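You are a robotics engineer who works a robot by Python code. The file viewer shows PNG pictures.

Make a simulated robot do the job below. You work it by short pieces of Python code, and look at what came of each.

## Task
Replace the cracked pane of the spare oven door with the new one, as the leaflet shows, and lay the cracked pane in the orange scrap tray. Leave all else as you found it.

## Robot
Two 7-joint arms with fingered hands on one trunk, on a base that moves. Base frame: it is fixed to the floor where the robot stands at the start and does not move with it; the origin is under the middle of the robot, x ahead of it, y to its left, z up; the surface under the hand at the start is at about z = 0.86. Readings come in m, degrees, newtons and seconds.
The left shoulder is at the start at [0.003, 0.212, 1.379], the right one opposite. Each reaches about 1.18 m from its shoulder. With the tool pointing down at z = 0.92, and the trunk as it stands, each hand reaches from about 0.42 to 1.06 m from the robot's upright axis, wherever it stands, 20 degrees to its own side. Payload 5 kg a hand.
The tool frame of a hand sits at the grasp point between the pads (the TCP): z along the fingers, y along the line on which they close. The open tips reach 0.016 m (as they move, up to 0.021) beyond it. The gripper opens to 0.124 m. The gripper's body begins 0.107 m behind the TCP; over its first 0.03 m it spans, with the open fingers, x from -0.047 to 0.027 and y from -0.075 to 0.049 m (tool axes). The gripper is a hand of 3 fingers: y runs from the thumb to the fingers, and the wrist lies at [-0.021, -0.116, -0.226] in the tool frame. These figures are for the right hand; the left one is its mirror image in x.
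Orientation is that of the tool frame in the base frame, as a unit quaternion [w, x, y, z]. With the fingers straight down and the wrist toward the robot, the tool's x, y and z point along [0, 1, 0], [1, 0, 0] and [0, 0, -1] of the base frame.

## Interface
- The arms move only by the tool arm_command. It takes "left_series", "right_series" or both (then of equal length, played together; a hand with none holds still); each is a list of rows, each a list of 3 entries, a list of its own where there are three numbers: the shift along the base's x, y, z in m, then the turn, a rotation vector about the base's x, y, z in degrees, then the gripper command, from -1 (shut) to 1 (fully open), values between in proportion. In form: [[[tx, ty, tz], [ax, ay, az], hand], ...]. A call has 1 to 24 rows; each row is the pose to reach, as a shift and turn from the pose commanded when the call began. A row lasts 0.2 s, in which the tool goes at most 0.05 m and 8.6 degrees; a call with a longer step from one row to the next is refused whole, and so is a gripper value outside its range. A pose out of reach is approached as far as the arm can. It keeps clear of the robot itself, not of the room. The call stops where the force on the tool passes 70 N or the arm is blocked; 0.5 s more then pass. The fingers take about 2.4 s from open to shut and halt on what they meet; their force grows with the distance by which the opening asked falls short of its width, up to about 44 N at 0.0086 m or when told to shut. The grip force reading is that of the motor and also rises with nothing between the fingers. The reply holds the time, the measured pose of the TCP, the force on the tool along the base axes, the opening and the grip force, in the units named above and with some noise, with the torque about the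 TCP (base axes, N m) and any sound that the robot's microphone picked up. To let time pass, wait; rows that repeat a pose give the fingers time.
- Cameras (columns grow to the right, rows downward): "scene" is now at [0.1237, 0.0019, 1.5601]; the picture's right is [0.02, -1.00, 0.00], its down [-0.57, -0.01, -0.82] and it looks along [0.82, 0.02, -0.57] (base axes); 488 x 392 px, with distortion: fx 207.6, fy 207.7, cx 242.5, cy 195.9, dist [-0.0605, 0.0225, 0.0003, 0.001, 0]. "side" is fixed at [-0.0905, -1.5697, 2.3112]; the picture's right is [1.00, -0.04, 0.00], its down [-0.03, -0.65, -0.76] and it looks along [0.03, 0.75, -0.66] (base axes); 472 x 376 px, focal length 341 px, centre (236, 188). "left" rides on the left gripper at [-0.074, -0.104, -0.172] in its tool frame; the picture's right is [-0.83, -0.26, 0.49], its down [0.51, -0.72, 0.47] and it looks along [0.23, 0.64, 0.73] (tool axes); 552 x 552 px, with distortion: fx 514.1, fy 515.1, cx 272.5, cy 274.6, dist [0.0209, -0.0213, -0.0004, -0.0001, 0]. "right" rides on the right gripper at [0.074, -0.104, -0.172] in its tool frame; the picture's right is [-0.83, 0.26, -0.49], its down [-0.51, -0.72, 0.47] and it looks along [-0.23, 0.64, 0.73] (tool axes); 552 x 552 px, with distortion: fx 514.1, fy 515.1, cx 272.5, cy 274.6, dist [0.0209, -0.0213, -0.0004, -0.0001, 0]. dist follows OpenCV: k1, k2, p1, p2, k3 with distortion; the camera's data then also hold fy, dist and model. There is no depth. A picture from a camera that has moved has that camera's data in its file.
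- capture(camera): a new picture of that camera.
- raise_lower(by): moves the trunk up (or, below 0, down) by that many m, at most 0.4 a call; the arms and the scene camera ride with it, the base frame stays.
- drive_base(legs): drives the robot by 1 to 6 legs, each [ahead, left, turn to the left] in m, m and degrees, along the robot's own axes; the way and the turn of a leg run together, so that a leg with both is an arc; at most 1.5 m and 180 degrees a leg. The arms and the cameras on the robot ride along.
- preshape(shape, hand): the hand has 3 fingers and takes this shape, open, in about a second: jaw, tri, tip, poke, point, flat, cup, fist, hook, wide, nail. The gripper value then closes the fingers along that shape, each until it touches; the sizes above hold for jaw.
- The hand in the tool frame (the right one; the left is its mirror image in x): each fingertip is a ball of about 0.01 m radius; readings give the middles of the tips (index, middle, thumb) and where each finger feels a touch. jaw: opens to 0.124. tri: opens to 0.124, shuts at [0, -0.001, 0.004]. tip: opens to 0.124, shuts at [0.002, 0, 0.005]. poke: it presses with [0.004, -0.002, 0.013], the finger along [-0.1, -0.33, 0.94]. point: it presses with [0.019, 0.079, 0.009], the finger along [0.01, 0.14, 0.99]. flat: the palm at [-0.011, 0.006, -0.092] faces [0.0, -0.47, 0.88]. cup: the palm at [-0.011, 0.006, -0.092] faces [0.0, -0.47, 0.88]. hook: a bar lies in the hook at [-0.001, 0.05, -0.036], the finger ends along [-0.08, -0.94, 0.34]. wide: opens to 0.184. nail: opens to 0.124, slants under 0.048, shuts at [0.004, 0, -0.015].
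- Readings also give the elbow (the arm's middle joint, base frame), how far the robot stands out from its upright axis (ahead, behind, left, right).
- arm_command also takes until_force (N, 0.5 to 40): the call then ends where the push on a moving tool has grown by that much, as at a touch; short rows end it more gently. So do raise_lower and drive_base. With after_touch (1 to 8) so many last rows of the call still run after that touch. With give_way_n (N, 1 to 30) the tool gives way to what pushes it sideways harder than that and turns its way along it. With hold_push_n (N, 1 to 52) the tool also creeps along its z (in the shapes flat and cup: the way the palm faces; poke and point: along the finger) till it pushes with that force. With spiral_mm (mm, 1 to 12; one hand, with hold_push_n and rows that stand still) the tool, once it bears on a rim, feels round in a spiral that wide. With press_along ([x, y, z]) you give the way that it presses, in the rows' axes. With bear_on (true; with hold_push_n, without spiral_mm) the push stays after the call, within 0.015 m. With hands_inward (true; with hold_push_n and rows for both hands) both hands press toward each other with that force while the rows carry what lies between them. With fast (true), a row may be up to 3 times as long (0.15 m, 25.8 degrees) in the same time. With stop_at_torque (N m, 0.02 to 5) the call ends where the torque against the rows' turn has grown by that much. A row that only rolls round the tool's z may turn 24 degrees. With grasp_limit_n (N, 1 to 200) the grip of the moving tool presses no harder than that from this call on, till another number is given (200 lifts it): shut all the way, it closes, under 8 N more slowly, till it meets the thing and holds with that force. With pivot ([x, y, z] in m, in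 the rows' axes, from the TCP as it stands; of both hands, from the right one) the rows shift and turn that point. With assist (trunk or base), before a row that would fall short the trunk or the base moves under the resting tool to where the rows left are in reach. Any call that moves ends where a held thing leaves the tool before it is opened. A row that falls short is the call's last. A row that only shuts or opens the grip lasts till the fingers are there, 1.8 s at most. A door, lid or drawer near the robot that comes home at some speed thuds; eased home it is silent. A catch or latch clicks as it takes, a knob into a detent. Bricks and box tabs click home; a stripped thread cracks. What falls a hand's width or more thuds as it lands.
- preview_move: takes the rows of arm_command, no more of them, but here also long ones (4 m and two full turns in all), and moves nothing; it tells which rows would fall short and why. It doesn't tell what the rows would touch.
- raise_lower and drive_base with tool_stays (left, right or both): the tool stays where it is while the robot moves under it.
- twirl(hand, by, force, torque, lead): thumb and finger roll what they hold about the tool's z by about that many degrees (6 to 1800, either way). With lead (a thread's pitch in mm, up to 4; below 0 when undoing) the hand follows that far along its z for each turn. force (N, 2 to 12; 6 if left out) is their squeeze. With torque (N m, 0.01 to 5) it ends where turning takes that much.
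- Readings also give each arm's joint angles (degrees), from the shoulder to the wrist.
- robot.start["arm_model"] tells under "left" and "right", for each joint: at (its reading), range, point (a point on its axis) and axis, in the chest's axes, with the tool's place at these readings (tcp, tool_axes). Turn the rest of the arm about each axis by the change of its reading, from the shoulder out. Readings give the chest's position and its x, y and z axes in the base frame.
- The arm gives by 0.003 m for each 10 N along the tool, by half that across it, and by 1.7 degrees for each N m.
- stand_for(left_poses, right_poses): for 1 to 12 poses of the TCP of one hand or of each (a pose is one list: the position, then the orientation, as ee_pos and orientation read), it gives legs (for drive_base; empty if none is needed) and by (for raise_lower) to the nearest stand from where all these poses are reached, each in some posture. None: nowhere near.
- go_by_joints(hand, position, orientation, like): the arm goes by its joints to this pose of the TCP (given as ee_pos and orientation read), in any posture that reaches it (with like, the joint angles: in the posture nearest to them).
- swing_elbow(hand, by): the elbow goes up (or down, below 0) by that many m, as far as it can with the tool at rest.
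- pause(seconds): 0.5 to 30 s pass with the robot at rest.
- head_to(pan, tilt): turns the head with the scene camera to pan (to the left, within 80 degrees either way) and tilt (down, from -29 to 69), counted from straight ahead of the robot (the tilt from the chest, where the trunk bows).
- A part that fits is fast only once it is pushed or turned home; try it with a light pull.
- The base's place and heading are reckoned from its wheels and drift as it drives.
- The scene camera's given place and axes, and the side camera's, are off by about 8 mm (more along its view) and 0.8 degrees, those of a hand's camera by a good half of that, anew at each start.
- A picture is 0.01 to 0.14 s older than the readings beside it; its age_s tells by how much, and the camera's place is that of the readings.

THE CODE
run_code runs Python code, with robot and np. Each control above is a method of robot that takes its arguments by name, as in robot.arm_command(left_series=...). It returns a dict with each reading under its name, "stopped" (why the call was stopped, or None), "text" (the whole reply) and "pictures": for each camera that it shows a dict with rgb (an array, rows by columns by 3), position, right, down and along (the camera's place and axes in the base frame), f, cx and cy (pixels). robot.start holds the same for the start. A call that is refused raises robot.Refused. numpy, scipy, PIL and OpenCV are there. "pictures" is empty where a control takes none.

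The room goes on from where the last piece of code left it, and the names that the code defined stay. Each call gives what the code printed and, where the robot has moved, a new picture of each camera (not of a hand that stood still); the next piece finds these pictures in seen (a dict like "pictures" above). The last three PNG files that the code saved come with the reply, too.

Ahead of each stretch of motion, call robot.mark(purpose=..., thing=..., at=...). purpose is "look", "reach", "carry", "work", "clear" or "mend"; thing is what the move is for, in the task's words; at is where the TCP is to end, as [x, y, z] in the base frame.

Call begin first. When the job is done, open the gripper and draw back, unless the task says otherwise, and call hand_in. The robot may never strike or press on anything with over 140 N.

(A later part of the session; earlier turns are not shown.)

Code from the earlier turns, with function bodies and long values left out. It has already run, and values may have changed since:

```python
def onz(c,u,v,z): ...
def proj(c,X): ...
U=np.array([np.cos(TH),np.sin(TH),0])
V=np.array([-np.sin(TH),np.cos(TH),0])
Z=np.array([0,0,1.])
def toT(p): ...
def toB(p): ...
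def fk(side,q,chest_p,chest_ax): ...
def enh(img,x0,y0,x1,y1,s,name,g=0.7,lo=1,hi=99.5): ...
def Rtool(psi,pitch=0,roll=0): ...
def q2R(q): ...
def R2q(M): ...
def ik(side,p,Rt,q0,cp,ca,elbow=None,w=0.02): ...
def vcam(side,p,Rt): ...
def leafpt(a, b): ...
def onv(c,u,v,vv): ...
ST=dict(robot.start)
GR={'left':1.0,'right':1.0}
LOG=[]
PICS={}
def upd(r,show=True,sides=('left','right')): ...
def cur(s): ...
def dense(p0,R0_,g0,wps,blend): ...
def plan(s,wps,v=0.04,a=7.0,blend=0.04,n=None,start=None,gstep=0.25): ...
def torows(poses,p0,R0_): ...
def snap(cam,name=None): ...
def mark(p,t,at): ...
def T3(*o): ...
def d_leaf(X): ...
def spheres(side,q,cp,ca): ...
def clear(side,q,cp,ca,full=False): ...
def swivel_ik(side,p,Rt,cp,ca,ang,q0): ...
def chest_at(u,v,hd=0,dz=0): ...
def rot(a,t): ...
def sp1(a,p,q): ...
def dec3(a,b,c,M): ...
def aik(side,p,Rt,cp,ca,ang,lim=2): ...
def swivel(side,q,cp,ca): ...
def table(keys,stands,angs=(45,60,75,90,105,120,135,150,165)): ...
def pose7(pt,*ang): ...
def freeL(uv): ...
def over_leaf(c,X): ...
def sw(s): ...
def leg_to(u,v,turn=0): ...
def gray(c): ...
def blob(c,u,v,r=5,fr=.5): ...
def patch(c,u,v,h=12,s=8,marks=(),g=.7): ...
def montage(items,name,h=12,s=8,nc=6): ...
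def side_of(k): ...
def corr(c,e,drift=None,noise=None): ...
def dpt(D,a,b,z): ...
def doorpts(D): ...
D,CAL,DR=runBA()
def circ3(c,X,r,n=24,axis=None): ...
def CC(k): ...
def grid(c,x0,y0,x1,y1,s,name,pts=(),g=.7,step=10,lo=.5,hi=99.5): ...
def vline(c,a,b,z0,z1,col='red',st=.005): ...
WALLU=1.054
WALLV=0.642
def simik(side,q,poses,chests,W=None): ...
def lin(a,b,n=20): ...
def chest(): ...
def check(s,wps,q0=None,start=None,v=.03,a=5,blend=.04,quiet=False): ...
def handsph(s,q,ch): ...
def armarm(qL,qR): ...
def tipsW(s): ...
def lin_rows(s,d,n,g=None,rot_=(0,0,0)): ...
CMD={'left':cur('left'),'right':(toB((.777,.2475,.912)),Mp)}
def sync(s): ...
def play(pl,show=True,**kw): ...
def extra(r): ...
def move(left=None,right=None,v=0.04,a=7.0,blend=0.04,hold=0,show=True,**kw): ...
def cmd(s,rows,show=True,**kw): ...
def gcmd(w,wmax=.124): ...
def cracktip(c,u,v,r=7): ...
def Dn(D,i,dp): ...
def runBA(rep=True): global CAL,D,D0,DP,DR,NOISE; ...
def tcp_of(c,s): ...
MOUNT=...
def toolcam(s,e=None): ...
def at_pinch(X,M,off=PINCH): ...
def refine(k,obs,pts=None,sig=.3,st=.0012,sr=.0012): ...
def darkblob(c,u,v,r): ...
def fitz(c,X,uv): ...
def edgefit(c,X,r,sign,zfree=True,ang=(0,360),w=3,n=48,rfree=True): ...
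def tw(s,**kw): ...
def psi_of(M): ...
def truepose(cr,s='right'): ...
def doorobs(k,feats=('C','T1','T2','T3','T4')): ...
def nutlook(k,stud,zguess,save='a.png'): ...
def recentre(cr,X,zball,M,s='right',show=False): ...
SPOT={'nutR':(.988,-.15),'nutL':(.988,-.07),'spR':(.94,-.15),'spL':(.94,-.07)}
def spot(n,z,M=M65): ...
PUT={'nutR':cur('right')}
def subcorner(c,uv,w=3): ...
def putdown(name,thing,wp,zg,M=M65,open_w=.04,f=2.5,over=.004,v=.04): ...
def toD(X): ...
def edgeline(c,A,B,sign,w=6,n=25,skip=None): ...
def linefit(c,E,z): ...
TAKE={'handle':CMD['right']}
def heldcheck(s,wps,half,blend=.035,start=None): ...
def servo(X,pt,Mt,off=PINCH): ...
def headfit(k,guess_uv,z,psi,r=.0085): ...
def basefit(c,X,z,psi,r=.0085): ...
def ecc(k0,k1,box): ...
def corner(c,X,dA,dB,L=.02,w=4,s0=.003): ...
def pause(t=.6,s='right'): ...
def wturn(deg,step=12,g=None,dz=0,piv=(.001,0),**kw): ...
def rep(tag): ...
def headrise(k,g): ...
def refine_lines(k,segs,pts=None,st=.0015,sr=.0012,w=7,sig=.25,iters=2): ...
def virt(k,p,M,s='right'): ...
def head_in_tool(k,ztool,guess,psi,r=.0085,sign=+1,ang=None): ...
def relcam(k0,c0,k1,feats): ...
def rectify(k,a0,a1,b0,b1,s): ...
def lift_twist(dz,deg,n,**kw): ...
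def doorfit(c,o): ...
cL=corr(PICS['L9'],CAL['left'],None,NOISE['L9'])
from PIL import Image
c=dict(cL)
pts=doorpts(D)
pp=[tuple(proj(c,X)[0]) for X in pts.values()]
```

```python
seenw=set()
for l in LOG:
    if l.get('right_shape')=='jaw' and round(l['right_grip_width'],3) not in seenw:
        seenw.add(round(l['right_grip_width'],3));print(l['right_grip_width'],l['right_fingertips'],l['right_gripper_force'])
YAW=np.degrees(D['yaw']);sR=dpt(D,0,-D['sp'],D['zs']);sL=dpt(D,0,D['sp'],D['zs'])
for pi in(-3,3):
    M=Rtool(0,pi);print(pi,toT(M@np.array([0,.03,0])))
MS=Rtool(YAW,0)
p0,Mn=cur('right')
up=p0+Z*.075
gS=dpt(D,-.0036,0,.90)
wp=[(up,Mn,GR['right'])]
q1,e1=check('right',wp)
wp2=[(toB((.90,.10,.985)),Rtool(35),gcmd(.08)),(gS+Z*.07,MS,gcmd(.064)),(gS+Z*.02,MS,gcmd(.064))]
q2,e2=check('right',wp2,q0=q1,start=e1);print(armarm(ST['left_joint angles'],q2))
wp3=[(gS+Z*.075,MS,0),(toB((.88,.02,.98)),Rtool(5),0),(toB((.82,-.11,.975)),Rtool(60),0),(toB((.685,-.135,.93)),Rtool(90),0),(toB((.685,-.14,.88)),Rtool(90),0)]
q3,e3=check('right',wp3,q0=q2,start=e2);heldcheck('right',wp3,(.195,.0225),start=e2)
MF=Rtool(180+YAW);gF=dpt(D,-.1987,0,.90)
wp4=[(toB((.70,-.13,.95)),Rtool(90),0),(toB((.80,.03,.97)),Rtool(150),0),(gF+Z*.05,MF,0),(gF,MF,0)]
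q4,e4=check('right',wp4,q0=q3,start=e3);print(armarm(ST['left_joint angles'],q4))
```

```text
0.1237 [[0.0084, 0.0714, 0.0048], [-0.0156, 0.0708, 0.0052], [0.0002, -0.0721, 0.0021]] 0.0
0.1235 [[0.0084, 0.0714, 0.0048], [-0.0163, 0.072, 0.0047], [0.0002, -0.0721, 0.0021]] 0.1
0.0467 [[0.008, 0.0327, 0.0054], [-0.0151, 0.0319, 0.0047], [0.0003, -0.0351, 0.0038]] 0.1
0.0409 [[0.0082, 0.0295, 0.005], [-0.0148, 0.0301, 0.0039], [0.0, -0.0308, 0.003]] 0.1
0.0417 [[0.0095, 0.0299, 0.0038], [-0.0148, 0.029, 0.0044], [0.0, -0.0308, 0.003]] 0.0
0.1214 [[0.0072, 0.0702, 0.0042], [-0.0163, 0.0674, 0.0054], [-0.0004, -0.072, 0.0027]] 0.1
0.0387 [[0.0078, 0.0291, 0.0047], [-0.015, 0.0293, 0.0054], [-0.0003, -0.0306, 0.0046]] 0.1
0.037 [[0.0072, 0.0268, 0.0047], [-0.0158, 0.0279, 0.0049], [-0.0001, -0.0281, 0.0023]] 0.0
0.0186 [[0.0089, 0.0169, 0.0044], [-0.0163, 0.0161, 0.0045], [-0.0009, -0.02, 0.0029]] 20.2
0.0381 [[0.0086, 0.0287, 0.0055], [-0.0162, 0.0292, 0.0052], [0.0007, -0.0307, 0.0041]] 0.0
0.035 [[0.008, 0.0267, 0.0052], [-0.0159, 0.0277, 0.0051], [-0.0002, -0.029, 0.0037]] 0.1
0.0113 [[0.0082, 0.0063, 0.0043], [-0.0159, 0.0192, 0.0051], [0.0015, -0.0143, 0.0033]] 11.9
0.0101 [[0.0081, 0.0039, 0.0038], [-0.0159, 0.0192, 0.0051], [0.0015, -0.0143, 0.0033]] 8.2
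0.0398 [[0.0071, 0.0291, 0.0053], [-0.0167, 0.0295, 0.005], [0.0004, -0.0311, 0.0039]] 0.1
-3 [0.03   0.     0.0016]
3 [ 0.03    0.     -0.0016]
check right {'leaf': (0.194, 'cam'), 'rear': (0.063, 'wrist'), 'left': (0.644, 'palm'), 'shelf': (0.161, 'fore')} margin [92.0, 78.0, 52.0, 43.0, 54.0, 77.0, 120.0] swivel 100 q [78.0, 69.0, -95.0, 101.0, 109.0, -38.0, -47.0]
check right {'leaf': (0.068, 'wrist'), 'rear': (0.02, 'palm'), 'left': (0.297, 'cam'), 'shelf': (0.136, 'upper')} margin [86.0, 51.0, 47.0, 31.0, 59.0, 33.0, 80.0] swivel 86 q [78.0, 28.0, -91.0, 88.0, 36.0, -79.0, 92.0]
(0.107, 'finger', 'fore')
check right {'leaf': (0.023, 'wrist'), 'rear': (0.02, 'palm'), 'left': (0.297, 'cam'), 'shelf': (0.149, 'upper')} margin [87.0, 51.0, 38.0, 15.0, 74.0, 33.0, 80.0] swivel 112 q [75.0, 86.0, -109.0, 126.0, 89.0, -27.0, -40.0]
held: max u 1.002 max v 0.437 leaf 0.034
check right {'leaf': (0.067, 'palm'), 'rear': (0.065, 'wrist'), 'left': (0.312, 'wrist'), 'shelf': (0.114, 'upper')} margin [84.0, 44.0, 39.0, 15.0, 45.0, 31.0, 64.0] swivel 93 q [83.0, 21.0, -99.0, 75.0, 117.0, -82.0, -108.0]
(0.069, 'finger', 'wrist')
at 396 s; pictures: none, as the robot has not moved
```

```python
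MS=Rtool(YAW,0)
ZST=.8847+.0003+.010+.0035     # TCP height at which the thumb ball just clears the pane
gS=dpt(D,-.0036,0,ZST)-MS@np.array([-.002,-.001,0])
p0,Mn=CMD['right']
mark('clear','cap',toB((.89,.04,.975)))
move(right=[(p0+Z*.07,Mn,GR['right']),(toB((.89,.04,.975)),Rtool(50),GR['right'])],blend=.03)
mark('reach','rear strip',gS)
upd(robot.preshape(shape='jaw',hand='right'),show=False);GR['right']=1.0
wp=[(dpt(D,-.03,-.03,.975),Rtool(5),gcmd(.064)),(gS+Z*.05,MS,gcmd(.064)),(gS+Z*.012,MS,gcmd(.064))]
check('right',wp)
move(right=wp,v=.03,blend=.03)
snap('right','R61');snap('left','L61');print(ST['right_fingertips'],[toD(t).round(4) for t in tipsW('right')])
```

```text
t 398.6 stopped: None {}
  right T [0.8896 0.0388 0.9762] F [0.3 0.1 1. ] w 0.0305 gf 0.1 q [82.5, 63.2, -95.7, 115.2, 53.4, -44.1, 38.0] elb [ 0.694 -0.471  1.314]
check right {'leaf': (0.063, 'cam'), 'rear': (0.019, 'palm'), 'left': (0.295, 'cam'), 'shelf': (0.142, 'upper')} margin [88.0, 50.0, 52.0, 29.0, 113.0, 34.0, 80.0] swivel 85 q [76.0, 27.0, -90.0, 87.0, 35.0, -79.0, 92.0]
t 402.3 stopped: None {}
  right T [0.9758 0.2416 0.911 ] F [ 0.1 -0.3  0.5] w 0.0624 gf 0.0 q [76.6, 27.7, -90.3, 87.3, 34.4, -78.7, 92.3] elb [ 0.775 -0.199  1.226]
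[[0.0084, 0.0422, 0.0049], [-0.0163, 0.0414, 0.0053], [-0.0003, -0.0432, 0.004]] [array([0.04  , 0.0063, 0.9064]), array([ 0.0391, -0.0184,  0.906 ]), array([-0.0455, -0.0021,  0.9067])]
at 402 s; pictures: scene, right, side
```

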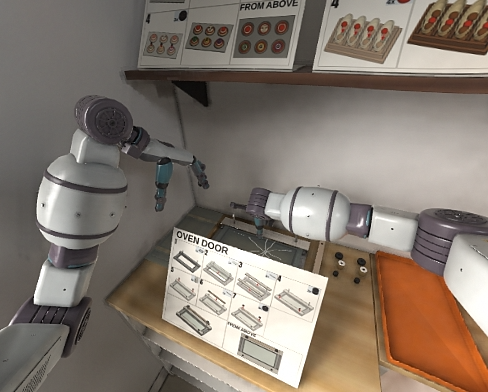

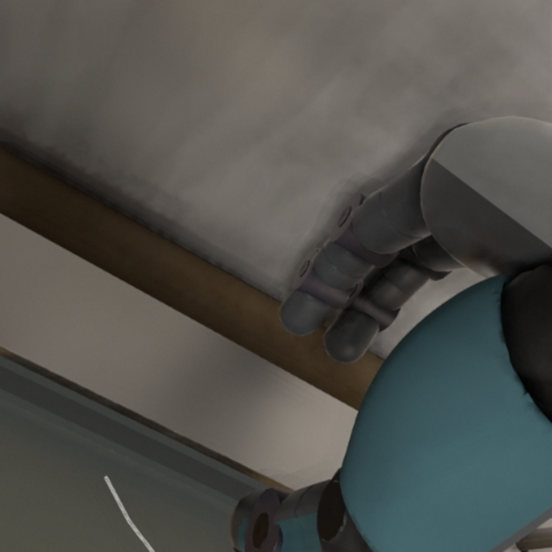

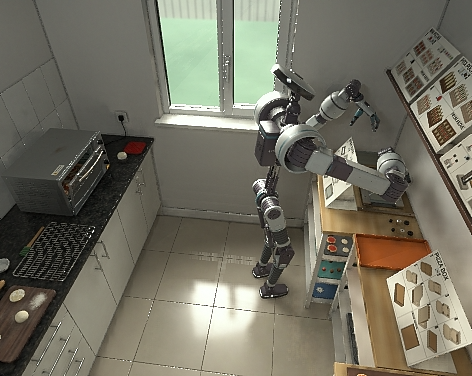

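```python
c=CC('R61');zs_=D['zstrip']
Eb=edgeline(c,dpt(D,D['ub'],.07,zs_),dpt(D,D['ub'],.16,zs_),0)
Ef=edgeline(c,dpt(D,D['ub']-D['wr'],.03,zs_),dpt(D,D['ub']-D['wr'],.11,zs_),0,w=4)
print(linefit(c,Eb,zs_),linefit(c,Ef,zs_),D['ub'],D['ub']-D['wr'])
grid(c,0,150,400,552,3,'a.png',[tuple(e) for e in np.vstack([Eb,Ef])]+[(*proj(c,t)[0],'yellow') for t in tipsW('right')],step=50)
c=dict(cL);c['rgb']=PICS['L61']['rgb'];grid(c,240,60,552,400,3,'b.png',[(*proj(c,t)[0],'yellow') for t in tipsW('right')],step=50)
print(toD(onz(CC('R61'),0,213,zs_)),toD(onz(CC('R61'),350,405,zs_)),toD(onz(CC('R61'),0,347,zs_)),toD(onz(CC('R61'),290,488,zs_)))
```

```text
(np.float64(0.0194), np.float64(-0.21), 0.01) (np.float64(-0.026), np.float64(-0.18), 0.04) 0.018868004207374528 -0.02600556244705233
[0.0198 0.1302 0.8923] [ 0.0197 -0.0347  0.8923] [-0.026   0.1018  0.8923] [-0.026  -0.0151  0.8923]
at 402 s; pictures: a.png, b.png
```

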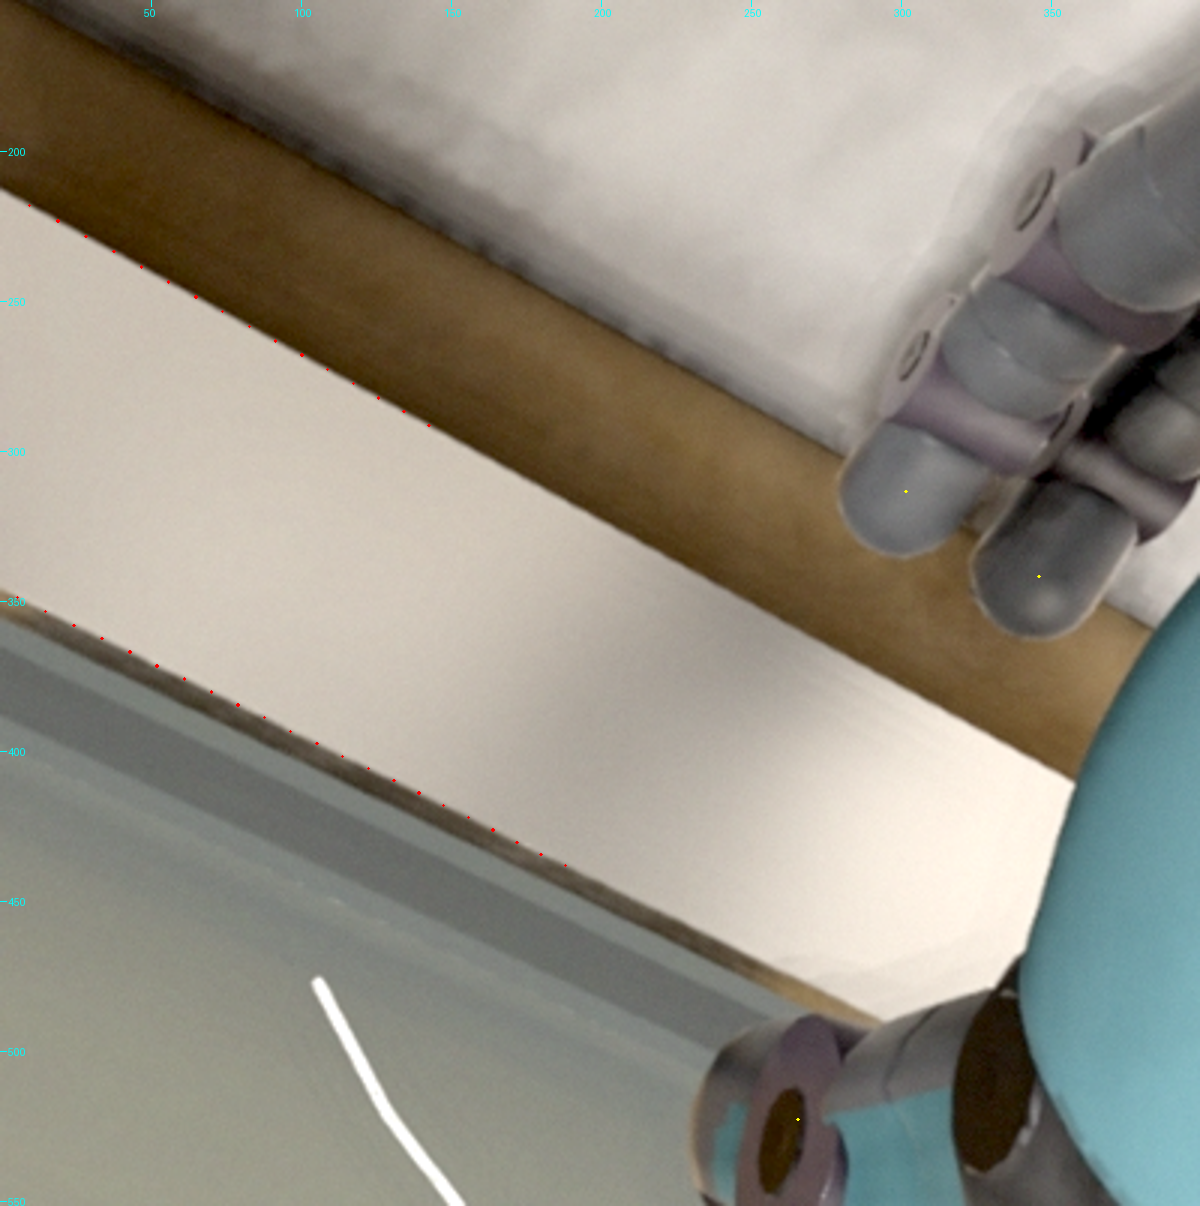

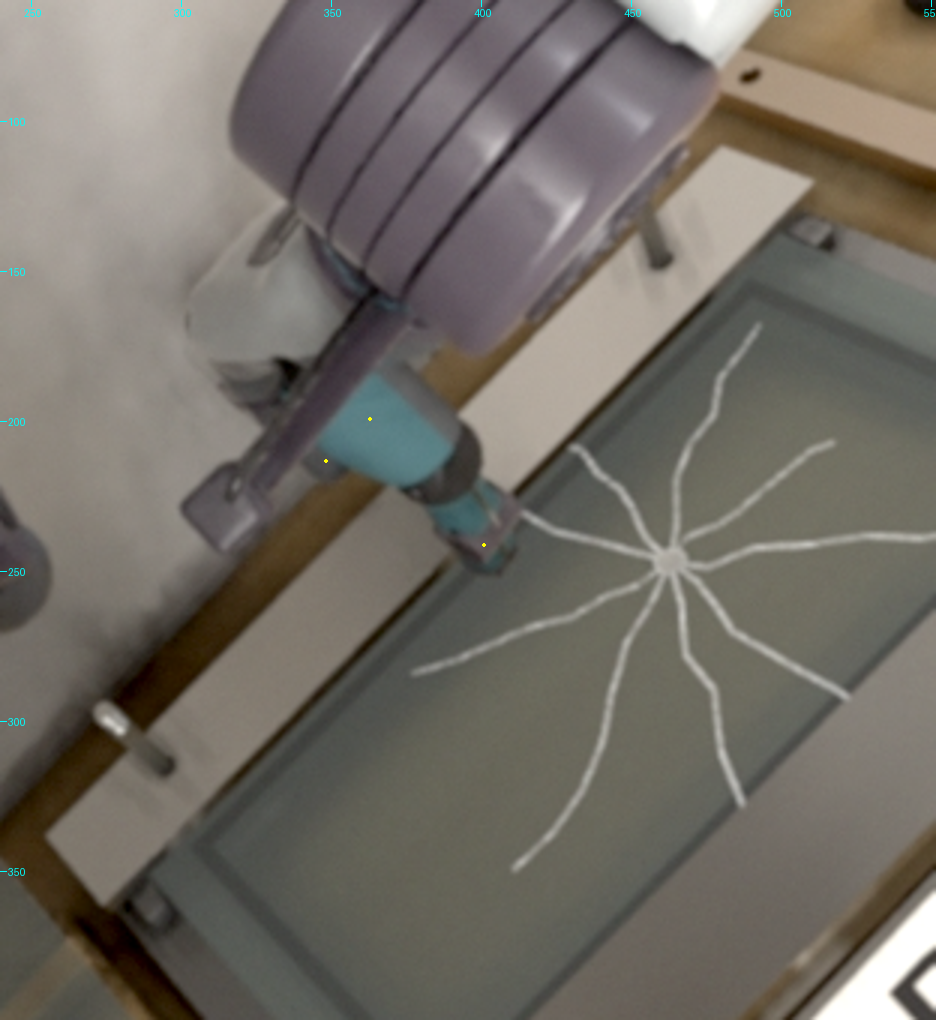

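```python
r=cmd('right',[[list(V*min(.004,.002*(i+1))-Z*.002*(i+1)),[0,0,0],GR['right']] for i in range(8)],until_force=2)
print([toD(t).round(4) for t in tipsW('right')],r.get('right_touch'),toT(CMD['right'][0]))
```

```text
t 404.3 stopped: stopped in row 8 (right hand): the force on the tool changed by as much as was asked; the commanded pose now lies on the row's line, as far along as the tool got {}
  right T [0.9745 0.2477 0.9006] F [ 0.1 -0.2  1. ] w 0.0636 gf 0.0 q [75.8, 26.8, -90.3, 86.1, 33.8, -78.3, 92.3] elb [ 0.769 -0.194  1.216]
  extra {'right_touch': [None, None, [0.0046, -0.0481, 0.0164]]}
[array([0.0386, 0.0123, 0.8959]), array([ 0.0376, -0.0124,  0.8956]), array([-0.0469,  0.004 ,  0.8963])] [None, None, [0.0046, -0.0481, 0.0164]] [0.9745 0.2477 0.9006]
at 404 s; pictures: scene, right, side
```

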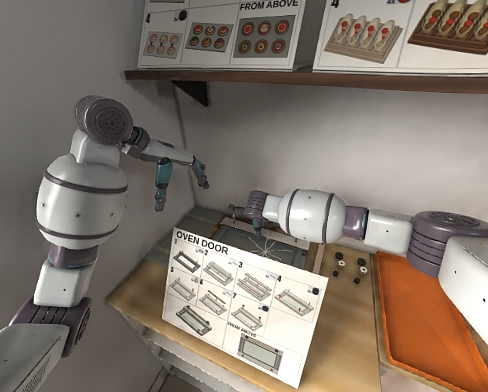

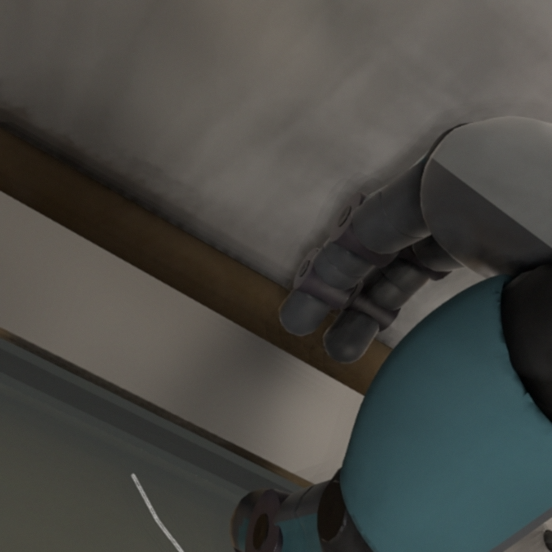

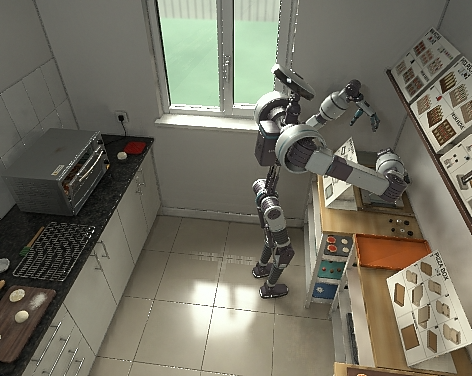

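```python
r=cmd('right',[[[0,0,0],[0,0,0],gcmd(.034)]],grasp_limit_n=16)
print(ST['right_fingertips'],r.get('right_touch'))
snap('right','R62');snap('left','L62');TAKE['rear']=cur('right')
mark('carry','rear strip',toB((.685,-.14,.877)))
r=cmd('right',lin_rows('right',Z*.012,3))
print(ST['right_fingertips'],r.get('right_touch'),ST['right_wrist_torque'])
snap('right','R63');snap('left','L63')
Image.fromarray(np.hstack([PICS['R62']['rgb'],PICS['R63']['rgb']])).save('a.png')
Image.fromarray(np.hstack([PICS['L62']['rgb'][60:420,230:],PICS['L63']['rgb'][60:420,230:]])).resize((1288,720),Image.BICUBIC).save('b.png')
```

```text
t 405.8 stopped: None {}
  right T [0.976  0.2485 0.9039] F [-0.  -0.5  8.4] w 0.0344 gf 10.1 q [76.0, 26.8, -90.1, 86.1, 33.7, -78.3, 92.4] elb [ 0.775 -0.195  1.219]
  extra {'left_mean force': [-0.15, -0.06, 0.01], 'right_mean force': [-0.26, -0.17, 3.02], 'right_touch': [[0.0097, 0.0218, 0.0128], [-0.0203, 0.0223, 0.0139], [-0.002, -0.022, 0.0127]]}
[[0.0096, 0.0219, 0.0037], [-0.016, 0.026, 0.0035], [0.0001, -0.0231, 0.0018]] [[0.0097, 0.0218, 0.0128], [-0.0203, 0.0223, 0.0139], [-0.002, -0.022, 0.0127]]
t 407.1 stopped: stopped in row 3 (right hand): the held thing left the tool; the commanded pose is now the measured one {}
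  right T [0.9754 0.2492 0.9103] F [-0.6  0.8 -0.2] w 0.0328 gf 0.1 q [76.2, 26.9, -89.7, 86.5, 34.1, -79.0, 91.9] elb [ 0.773 -0.197  1.226]
[[0.0101, 0.026, 0.0055], [-0.0164, 0.0257, 0.0051], [0.0001, -0.0281, 0.0045]] None [0.0, 0.0, -0.02]
at 407 s; pictures: scene, right, side, a.png, b.png
```

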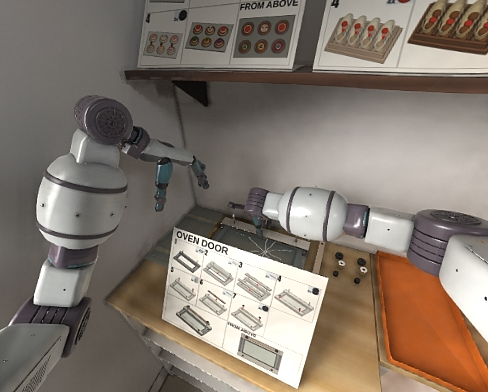

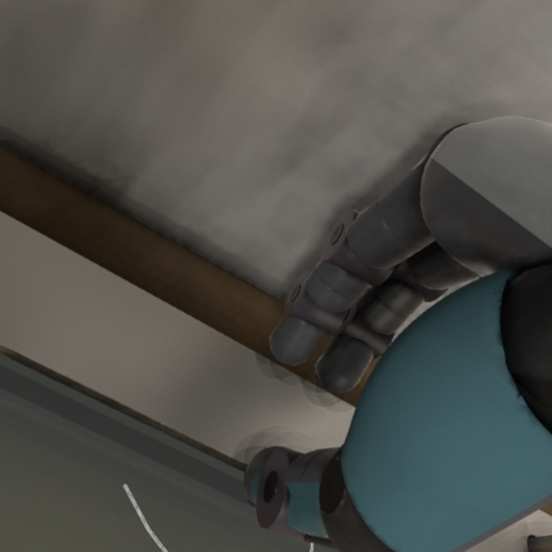

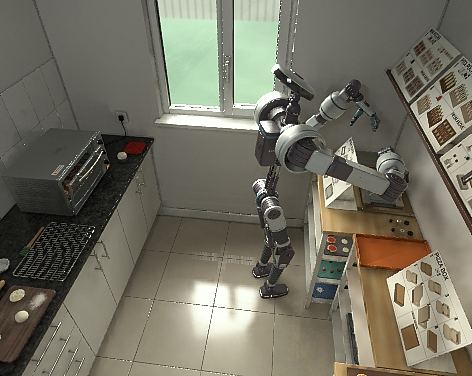

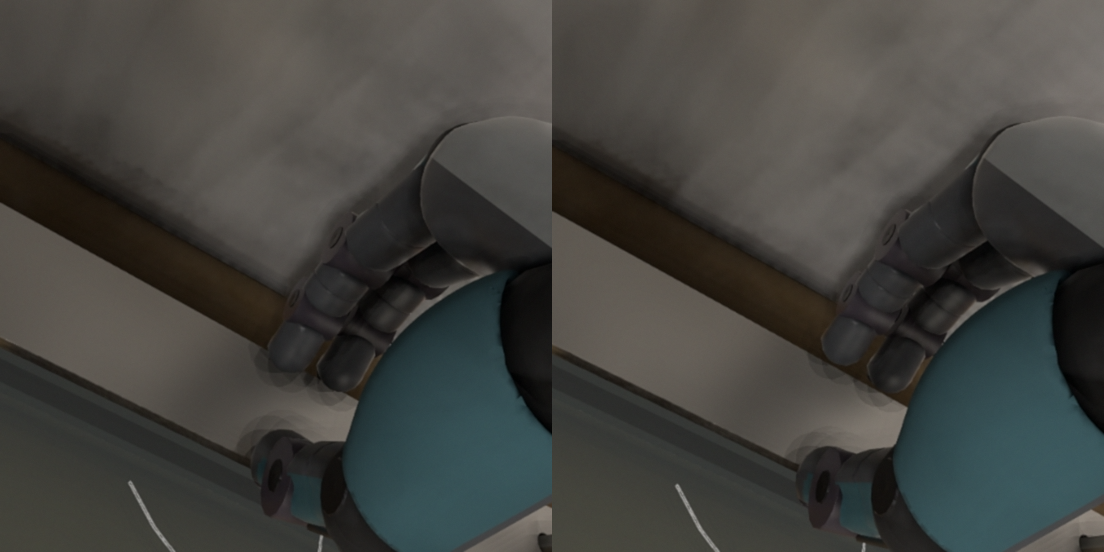

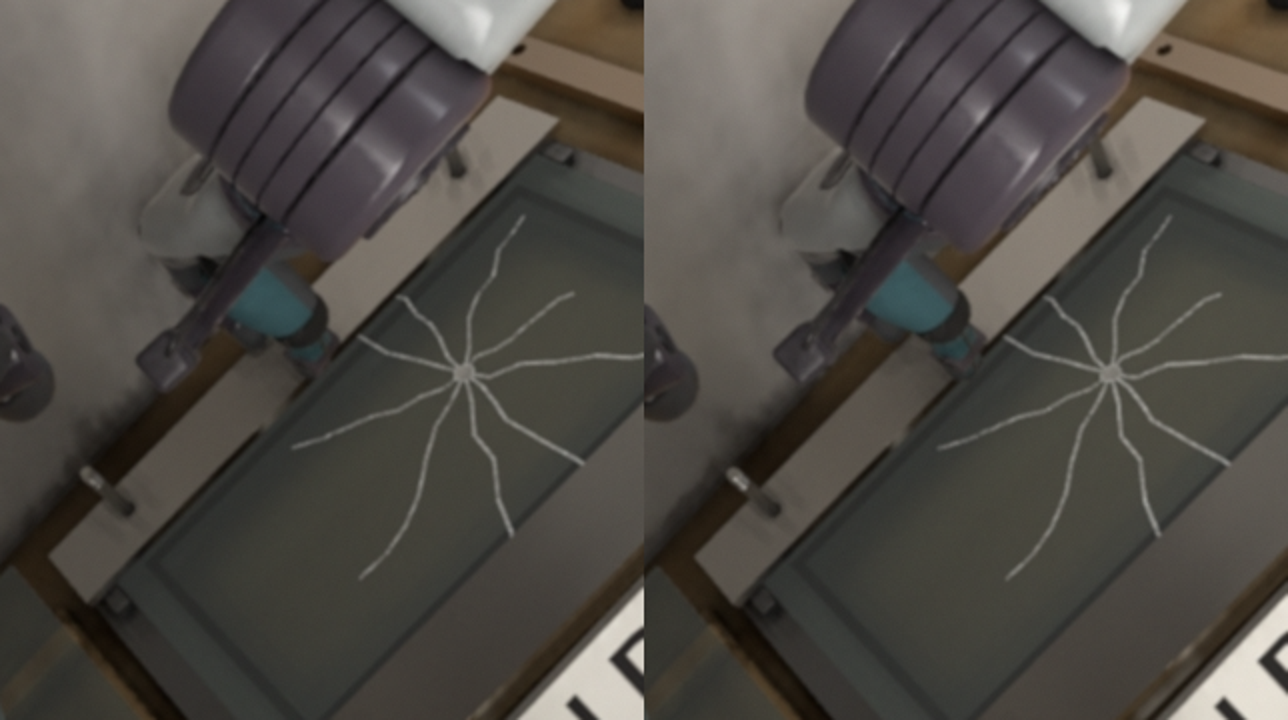

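```python
for l in LOG:
    if l.get('right_shape') in('nail',):
        t=np.array(l['right_fingertips']);to=l.get('right_touch')
        rel=None if not to else [None if x is None else ((np.array(x)-t[i])*1000).round(1).tolist() for i,x in enumerate(to)]
        print(l['clock'],'w',l['right_grip_width'],'gf',l['right_gripper_force'],(t[[0,2]]*1000).round(1).tolist(),rel)
print()
for l in LOG:
    if l.get('right_shape') in('tip','jaw') and l.get('right_touch'):
        t=np.array(l['right_fingertips']);to=l.get('right_touch')
        rel=[None if x is None else ((np.array(x)-t[i])*1000).round(1).tolist() for i,x in enumerate(to)]
        print(l['clock'],l['right_shape'],'w',l['right_grip_width'],'gf',l['right_gripper_force'],rel)
```

```text
318.7 w 0.1178 gf 0.0 [[0.3, 64.5, 5.1], [0.4, -71.7, 2.0]] None
321.2 w 0.0288 gf 0.1 [[5.0, 22.4, -15.2], [3.1, -25.5, -16.4]] None
323.4 w 0.0292 gf 0.0 [[3.8, 23.9, -15.2], [3.3, -24.8, -17.2]] [[5.0, -4.7, 10.1], None, None]
323.9 w 0.0291 gf 0.0 [[3.8, 23.9, -15.2], [3.3, -24.8, -17.2]] None
350.9 w 0.0181 gf 0.0 [[11.0, 19.3, -13.9], [-3.5, -20.0, -16.9]] None
352.4 w 0.0115 gf 18.0 [[5.7, 15.0, -14.4], [2.4, -17.4, -16.8]] [[-0.2, -5.6, 3.3], None, [1.0, 8.3, 0.7]]
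354.4 w 0.008 gf 18.0 [[4.7, 15.4, -13.2], [3.0, -16.0, -15.9]] [[-0.2, -7.2, 5.1], None, [1.2, 7.1, 7.2]]
356.3 w 0.0271 gf 0.0 [[3.4, 23.6, -14.0], [2.5, -24.9, -16.3]] None
357.2 w 0.0272 gf 0.2 [[3.4, 23.6, -14.0], [2.5, -24.9, -16.3]] None
359.3 w 0.0269 gf 0.0 [[3.4, 23.6, -14.0], [3.2, -23.9, -16.0]] [None, None, [-0.7, -1.0, 9.6]]
361.5 w 0.011 gf 16.1 [[6.4, 13.4, -14.2], [3.8, -18.5, -17.8]] [[-1.6, -6.4, 0.1], None, [0.4, 7.2, 3.9]]
363.0 w 0.0117 gf 15.7 [[6.4, 13.4, -14.2], [3.4, -19.0, -18.3]] [[-0.6, -6.1, 1.0], None, [0.7, 6.4, 5.7]]
363.9 w 0.0065 gf 15.9 [[5.7, 13.1, -13.3], [2.2, -17.8, -16.2]] [[-0.9, -5.8, 8.4], None, [2.1, 7.5, 10.0]]
366.2 w 0.0266 gf 0.2 [[5.0, 24.5, -13.5], [3.0, -23.5, -16.2]] None
367.1 w 0.0268 gf 0.1 [[5.0, 24.5, -13.5], [3.0, -23.5, -16.2]] None
368.6 w 0.027 gf 0.0 [[4.7, 23.1, -15.0], [3.0, -23.5, -16.2]] [None, None, [-0.4, -1.8, 10.0]]
369.7 w 0.0129 gf 43.7 [[6.1, 12.8, -15.4], [3.0, -19.6, -17.2]] [[0.2, -5.8, 3.0], None, [1.4, 7.6, 3.0]]
370.8 w 0.0074 gf 44.0 [[4.6, 13.6, -14.6], [2.8, -16.5, -16.0]] [[1.6, -5.4, 5.0], None, [2.2, 6.9, 4.3]]
371.7 w 0.0074 gf 44.5 [[4.6, 13.6, -14.6], [2.8, -16.5, -16.0]] [[0.9, -5.8, 4.4], None, [2.2, 6.4, 5.1]]
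374.6 w 0.0074 gf 44.5 [[4.6, 13.6, -14.6], [2.8, -16.5, -16.0]] [[1.5, -5.8, 4.0], None, [3.1, 6.3, 5.1]]
376.5 w 0.0075 gf 44.2 [[4.6, 13.6, -14.6], [2.8, -16.5, -16.0]] [[1.0, -6.2, 4.1], None, [2.1, 6.4, 4.8]]
378.1 w 0.032 gf 0.0 [[3.9, 24.7, -14.7], [1.9, -26.3, -15.9]] None
382.0 w 0.028 gf 0.1 [[4.3, 24.2, -13.8], [3.6, -24.8, -16.3]] None
384.4 w 0.0277 gf 0.0 [[4.3, 24.2, -13.8], [3.0, -23.0, -16.8]] [None, None, [-0.3, -1.4, 10.8]]
384.9 w 0.0275 gf 0.0 [[4.3, 24.2, -13.8], [3.1, -24.8, -17.8]] [None, None, [0.0, -0.2, 11.6]]
387.2 w 0.0094 gf 43.7 [[6.4, 12.5, -15.2], [2.9, -18.2, -18.4]] [[-2.8, -6.5, 4.2], None, [-0.4, 5.6, 4.3]]
388.4 w 0.0073 gf 44.3 [[6.1, 11.9, -14.0], [2.9, -18.4, -17.7]] [[-1.2, -6.1, 1.0], None, [1.2, 7.2, 3.6]]
389.2 w 0.0072 gf 44.2 [[6.1, 11.9, -14.0], [2.8, -18.8, -17.2]] [[-1.6, -6.4, 0.4], None, [1.7, 7.5, 3.7]]
392.8 w 0.0072 gf 43.8 [[6.1, 11.9, -14.0], [0.7, -17.8, -16.7]] [[-1.0, -5.7, 2.8], None, [2.6, 7.3, 2.8]]
394.6 w 0.0073 gf 44.1 [[6.1, 11.9, -14.0], [2.2, -17.8, -17.6]] [[-1.0, -5.8, 2.1], None, [0.8, 7.1, 3.7]]
396.4 w 0.0314 gf 0.0 [[4.6, 25.0, -14.0], [3.3, -27.1, -15.3]] [None, None, [-0.5, -0.2, 9.4]]
398.6 w 0.0305 gf 0.1 [[4.6, 25.0, -14.0], [3.2, -26.0, -16.5]] None

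29.2 jaw w 0.0409 gf 0.1 [[4.8, 1.4, 11.7], None, None]
31.9 jaw w 0.0409 gf 0.0 [[2.1, 1.1, 10.2], [-5.1, -3.1, 10.9], None]
33.1 jaw w 0.0417 gf 0.0 [[-0.3, -4.8, 8.4], [2.6, -2.5, 10.6], None]
42.0 tip w 0.0361 gf 0.0 [[3.1, 3.2, 12.0], None, None]
74.4 tip w 0.0231 gf 9.3 [[0.1, -6.9, -0.8], None, [0.6, 8.8, -1.7]]
105.0 tip w 0.0268 gf 0.0 [[-1.6, -8.1, 0.0], None, None]
113.7 tip w 0.0243 gf 9.8 [[-1.1, -7.9, 0.4], None, [2.0, 7.1, 0.3]]
115.0 tip w 0.0236 gf 10.0 [[-0.6, -7.5, 0.7], None, [1.4, 7.7, 1.3]]
116.6 tip w 0.0236 gf 10.0 [[-0.9, -7.8, 1.0], None, [1.5, 8.2, 1.8]]
117.7 tip w 0.0236 gf 9.3 [[-1.1, -8.3, 0.9], None, [0.9, 7.5, 0.6]]
120.3 tip w 0.0236 gf 10.4 [[-0.1, -7.4, 1.0], None, [1.8, 6.8, 1.2]]
122.3 tip w 0.0237 gf 9.5 [[-0.7, -7.4, 2.0], None, [1.4, 8.0, 0.7]]
178.6 tip w 0.0245 gf 10.2 [[-0.7, -5.8, -0.3], None, [1.1, 8.0, -0.2]]
180.2 tip w 0.0244 gf 10.3 [[-1.0, -6.9, 0.3], None, [0.9, 8.9, 0.2]]
181.2 tip w 0.0244 gf 10.3 [[0.0, -6.6, -0.4], None, [0.6, 9.3, -0.5]]
184.6 tip w 0.0239 gf 9.9 [[-1.3, -6.3, -0.2], None, [-0.1, 8.6, 0.6]]
185.9 tip w 0.0239 gf 9.9 [[-0.2, -5.4, 1.8], None, [0.1, 8.4, 1.5]]
196.3 jaw w 0.0186 gf 20.2 [[0.4, -7.5, -0.7], [0.6, -6.4, -0.1], [0.8, 8.2, 0.7]]
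198.3 jaw w 0.019 gf 20.1 [[-0.8, -6.1, 0.1], [0.5, -6.3, -0.8], [0.9, 8.6, 0.4]]
202.4 jaw w 0.019 gf 20.0 [[-0.6, -5.5, -1.1], [0.6, -6.8, -0.8], [1.4, 8.6, 0.2]]
204.0 jaw w 0.019 gf 20.2 [[-0.4, -5.9, 1.0], [0.0, -5.6, -0.6], [0.8, 7.0, 0.9]]
205.9 jaw w 0.0388 gf 0.1 [[4.7, 1.4, 11.3], None, None]
211.2 jaw w 0.0113 gf 11.9 [[-5.6, -3.2, 0.5], [3.3, -6.2, -0.2], [-4.7, 6.7, -0.9]]
213.9 jaw w 0.0101 gf 8.2 [[-6.6, -0.9, -1.1], [3.7, -5.0, -0.3], [-4.8, 8.4, -1.0]]
216.7 jaw w 0.0103 gf 8.5 [[-6.5, -1.3, -1.3], [3.2, -4.6, -0.3], [-4.3, 8.3, -0.7]]
218.4 jaw w 0.0096 gf 9.3 [[-5.8, -1.2, -1.2], [4.3, -5.4, 0.2], [-4.7, 7.8, -0.5]]
232.4 tip w 0.0174 gf 10.2 [[-0.6, -6.3, 0.1], None, [1.3, 6.9, 0.0]]
235.1 tip w 0.0173 gf 9.9 [[-1.7, -6.1, -0.4], None, [0.5, 7.0, 0.1]]
238.6 tip w 0.0172 gf 10.1 [[0.2, -6.3, -0.5], None, [-0.1, 7.6, 0.7]]
240.3 tip w 0.0173 gf 10.2 [[0.3, -6.4, -0.7], None, [1.0, 7.1, 0.3]]
247.7 tip w 0.0295 gf 0.1 [[3.0, 1.8, 12.2], None, None]
276.2 tip w 0.0121 gf 30.2 [[-2.0, -4.8, 0.2], None, [1.1, 7.1, 0.3]]
277.4 tip w 0.0122 gf 30.2 [[-0.9, -4.7, -0.3], None, [0.8, 6.4, 2.3]]
278.5 tip w 0.0122 gf 30.1 [[-0.5, -5.9, 0.2], None, [0.7, 6.5, 1.6]]
281.6 tip w 0.0256 gf 0.0 [[1.8, 3.1, 12.7], None, None]
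310.3 tip w 0.0121 gf 24.8 [[-2.2, -5.3, 0.6], None, [1.0, 8.8, 2.2]]
311.3 tip w 0.0118 gf 24.3 [[-1.8, -4.9, 1.5], None, [-0.3, 8.1, 2.8]]
312.0 tip w 0.0091 gf 24.9 [[-3.6, -3.4, 7.4], None, [-1.0, -0.2, 8.1]]
316.2 tip w 0.0231 gf 0.0 [[-1.0, -7.1, 6.8], None, None]
404.3 jaw w 0.0636 gf 0.0 [None, None, [4.9, -4.9, 12.4]]
405.8 jaw w 0.0344 gf 10.1 [[0.1, -0.1, 9.1], [-4.3, -3.7, 10.4], [-2.1, 1.1, 10.9]]
at 407 s; pictures: none, as the robot has not moved
```

```python
MSn=Rtool(YAW,1)
NOFF=np.array([.004,-.0005,0])
gS=dpt(D,-.0032,0,.8847-.005)-MSn@NOFF
mark('mend','rear strip',gS)
move(right=[(dpt(D,-.035,-.002,.935),MSn,GR['right'])])
upd(robot.preshape(shape='nail',hand='right'),show=False);GR['right']=1.0
g=gcmd(.049)
rows=[]
p0,M0_=CMD['right'];tgt=gS+Z*.026
for i in range(9):
    f=max(0,(i-2)/6);f=f*f*(3-2*f);rows.append([(tgt-p0)*f,[0,0,0],max(g,1-(i+1)*.17)])
cmd('right',rows)
snap('right','R64');print(ST['right_fingertips'],[toD(t).round(4) for t in tipsW('right')])
c=CC('R64')
Eb=edgeline(c,dpt(D,D['ub'],.05,zs_),dpt(D,D['ub'],.12,zs_),0)
Ef=edgeline(c,dpt(D,D['ub']-D['wr'],.03,zs_),dpt(D,D['ub']-D['wr'],.09,zs_),0,w=4)
print(linefit(c,Eb,zs_),linefit(c,Ef,zs_))
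grid(c,130,230,430,552,4,'a.png',[tuple(e) for e in np.vstack([Eb,Ef])]+[(*proj(c,t)[0],'yellow') for t in tipsW('right')],step=50)
```

```text
t 408.2 stopped: None {}
  right T [0.9439 0.2419 0.9327] F [-0.9  0.9 -0.4] w 0.0328 gf 0.2 q [76.5, 28.9, -88.4, 92.9, 35.1, -83.3, 93.2] elb [ 0.775 -0.212  1.229]
t 413.3 stopped: None {}
  right T [0.977  0.2404 0.9053] F [-0.6  0.8 -0.5] w 0.0493 gf 0.1 q [75.7, 27.9, -89.2, 86.7, 34.9, -78.4, 91.0] elb [ 0.769 -0.204  1.22 ]
[[0.0037, 0.0339, -0.0139], [-0.0125, -0.0041, -0.0571], [0.0017, -0.0339, -0.0152]] [array([0.0331, 0.0006, 0.9187]), array([-0.0043, -0.0155,  0.9625]), array([-0.0347, -0.0014,  0.921 ])]
(np.float64(0.0204), np.float64(-0.05), 0.01) (np.float64(-0.0252), np.float64(-0.12), 0.02)
at 413 s; pictures: scene, right, side, a.png
```

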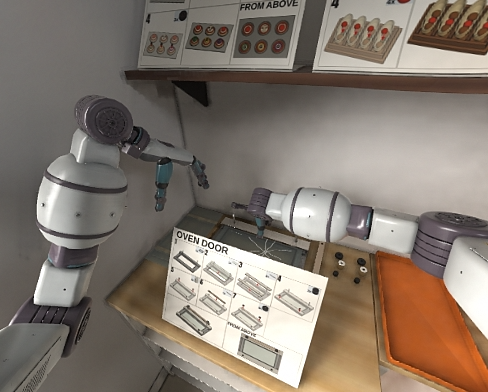

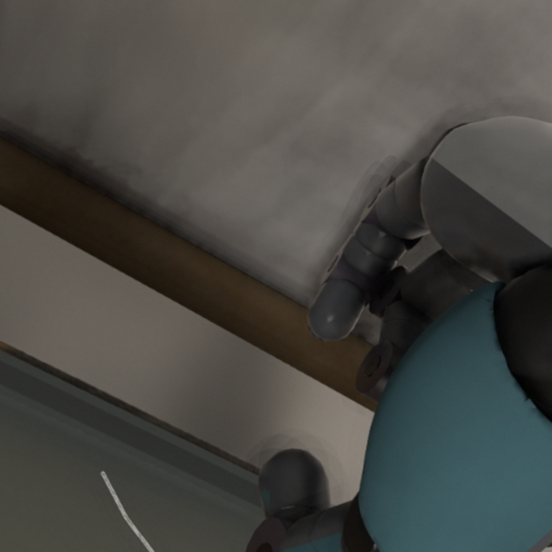

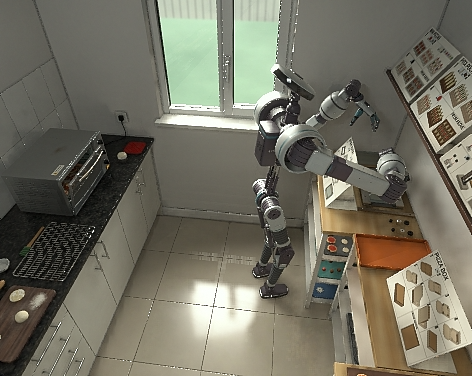

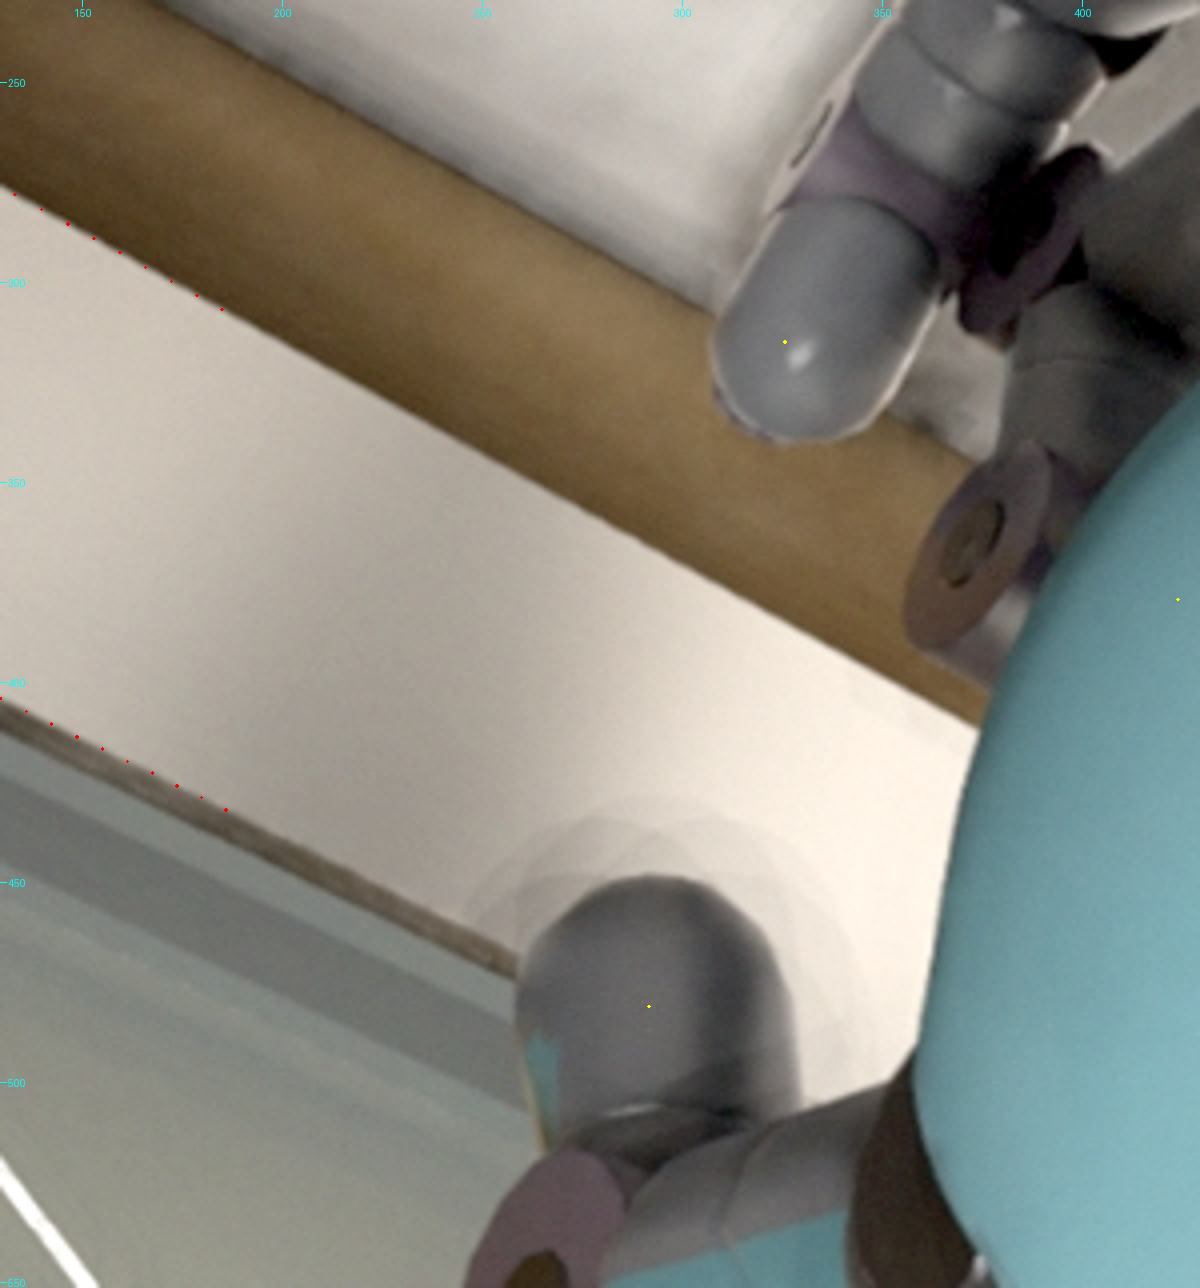

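```python
rows=[[-U*.002*min(1,(i+1)/2)-Z*d,[0,0,0],GR['right']] for i,d in enumerate([.005,.010,.015,.019,.022,.024,.026,.028,.030])]
r=cmd('right',rows,until_force=3)
print([toD(t).round(4) for t in tipsW('right')],r.get('right_touch'),toT(CMD['right'][0]))
```

```text
t 415.7 stopped: stopped in row 9 (right hand): the force on the tool changed by as much as was asked; the commanded pose now lies on the row's line, as far along as the tool got {}
  right T [0.9732 0.2385 0.8774] F [ 0.4  0.4 -0.1] w 0.0491 gf 0.0 q [74.5, 27.4, -90.2, 85.5, 33.6, -76.8, 92.1] elb [ 0.768 -0.201  1.21 ]
  extra {'right_touch': [None, None, [-0.002, -0.0267, -0.0056]]}
[array([ 0.0305, -0.0025,  0.8899]), array([-0.008 , -0.0176,  0.9346]), array([-0.0395, -0.001 ,  0.8944])] [None, None, [-0.002, -0.0267, -0.0056]] [0.9732 0.2385 0.8774]
at 416 s; pictures: scene, right, side
```

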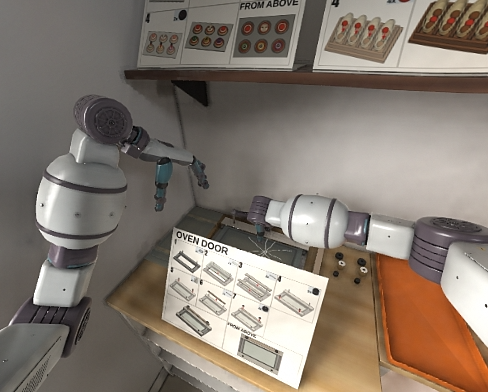

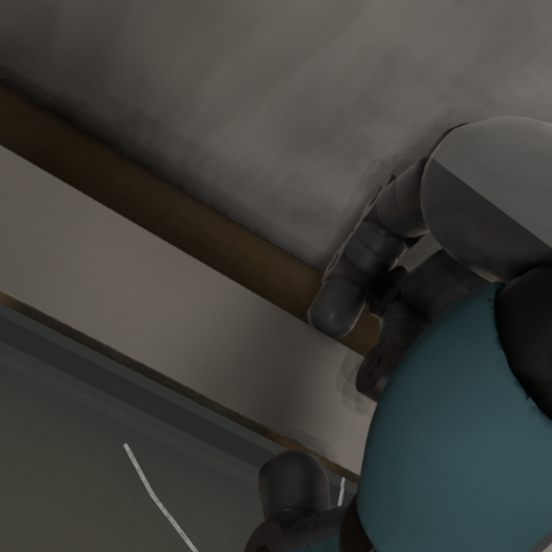

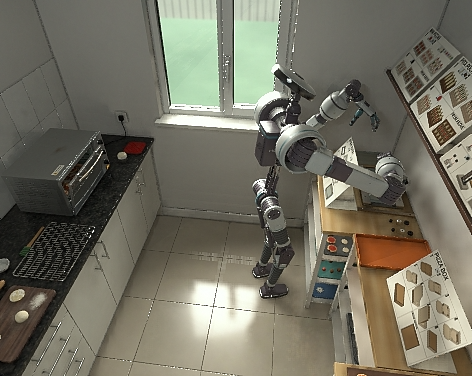

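```python
r=cmd('right',[[[0,0,0],[0,0,0],-1]],grasp_limit_n=12)
def tinfo(s='right'):
    t=np.array(ST[s+'_fingertips']);to=LOG[-1].get(s+'_touch')
    print('  tips',(t*1000).round(1).tolist(),'touch rel',None if not to else [None if x is None else ((np.array(x)-t[i])*1000).round(1).tolist() for i,x in enumerate(to)],'torque',toT(ST[s+'_wrist_torque']).round(2))
tinfo()
snap('right','R65');snap('left','L65');TAKE['rear']=cur('right')
if ST['right_grip_width']>.036:
    mark('carry','rear strip',toB((.685,-.14,.857)))
    r=cmd('right',lin_rows('right',Z*.012,3));tinfo()
snap('right','R66');snap('left','L66')
Image.fromarray(np.hstack([PICS['R65']['rgb'],PICS['R66']['rgb']])).save('a.png')
Image.fromarray(np.hstack([PICS['L65']['rgb'][60:420,230:],PICS['L66']['rgb'][60:420,230:]])).resize((1288,720),Image.BICUBIC).save('b.png')
```

```text
t 417.0 stopped: None {}
  right T [0.9734 0.2388 0.8795] F [1.3 0.  0.6] w 0.0388 gf 12.0 q [74.5, 27.4, -90.2, 85.4, 33.6, -76.7, 92.1] elb [ 0.768 -0.201  1.21 ]
  extra {'left_mean force': [0.06, 0.03, -0.07], 'right_mean force': [0.82, -0.03, 0.25], 'right_touch': [[0.003, 0.024, -0.0131], None, [0.0012, -0.0219, -0.0111]]}
  tips [[4.5, 30.9, -14.4], [-12.2, -5.1, -63.7], [3.5, -30.3, -16.2]] touch rel [[-1.5, -6.9, 1.3], None, [-2.3, 8.4, 5.1]] torque [ 0.02  0.02 -0.07]
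t 418.1 stopped: None {}
  right T [0.9744 0.2376 0.8893] F [ 3.2  0.7 -1.7] w 0.0382 gf 12.3 q [75.0, 27.7, -89.7, 86.2, 34.0, -77.6, 91.7] elb [ 0.769 -0.203  1.212]
  extra {'right_touch': [[0.0022, 0.0228, -0.0119], None, [-0.0018, -0.0213, -0.0064]]}
  tips [[4.5, 30.9, -14.4], [-13.0, -2.2, -71.4], [3.5, -30.3, -16.2]] touch rel [[-2.3, -8.1, 2.5], None, [-5.3, 9.0, 9.8]] torque [0.   0.   0.02]
at 418 s; pictures: scene, right, side, a.png, b.png
```

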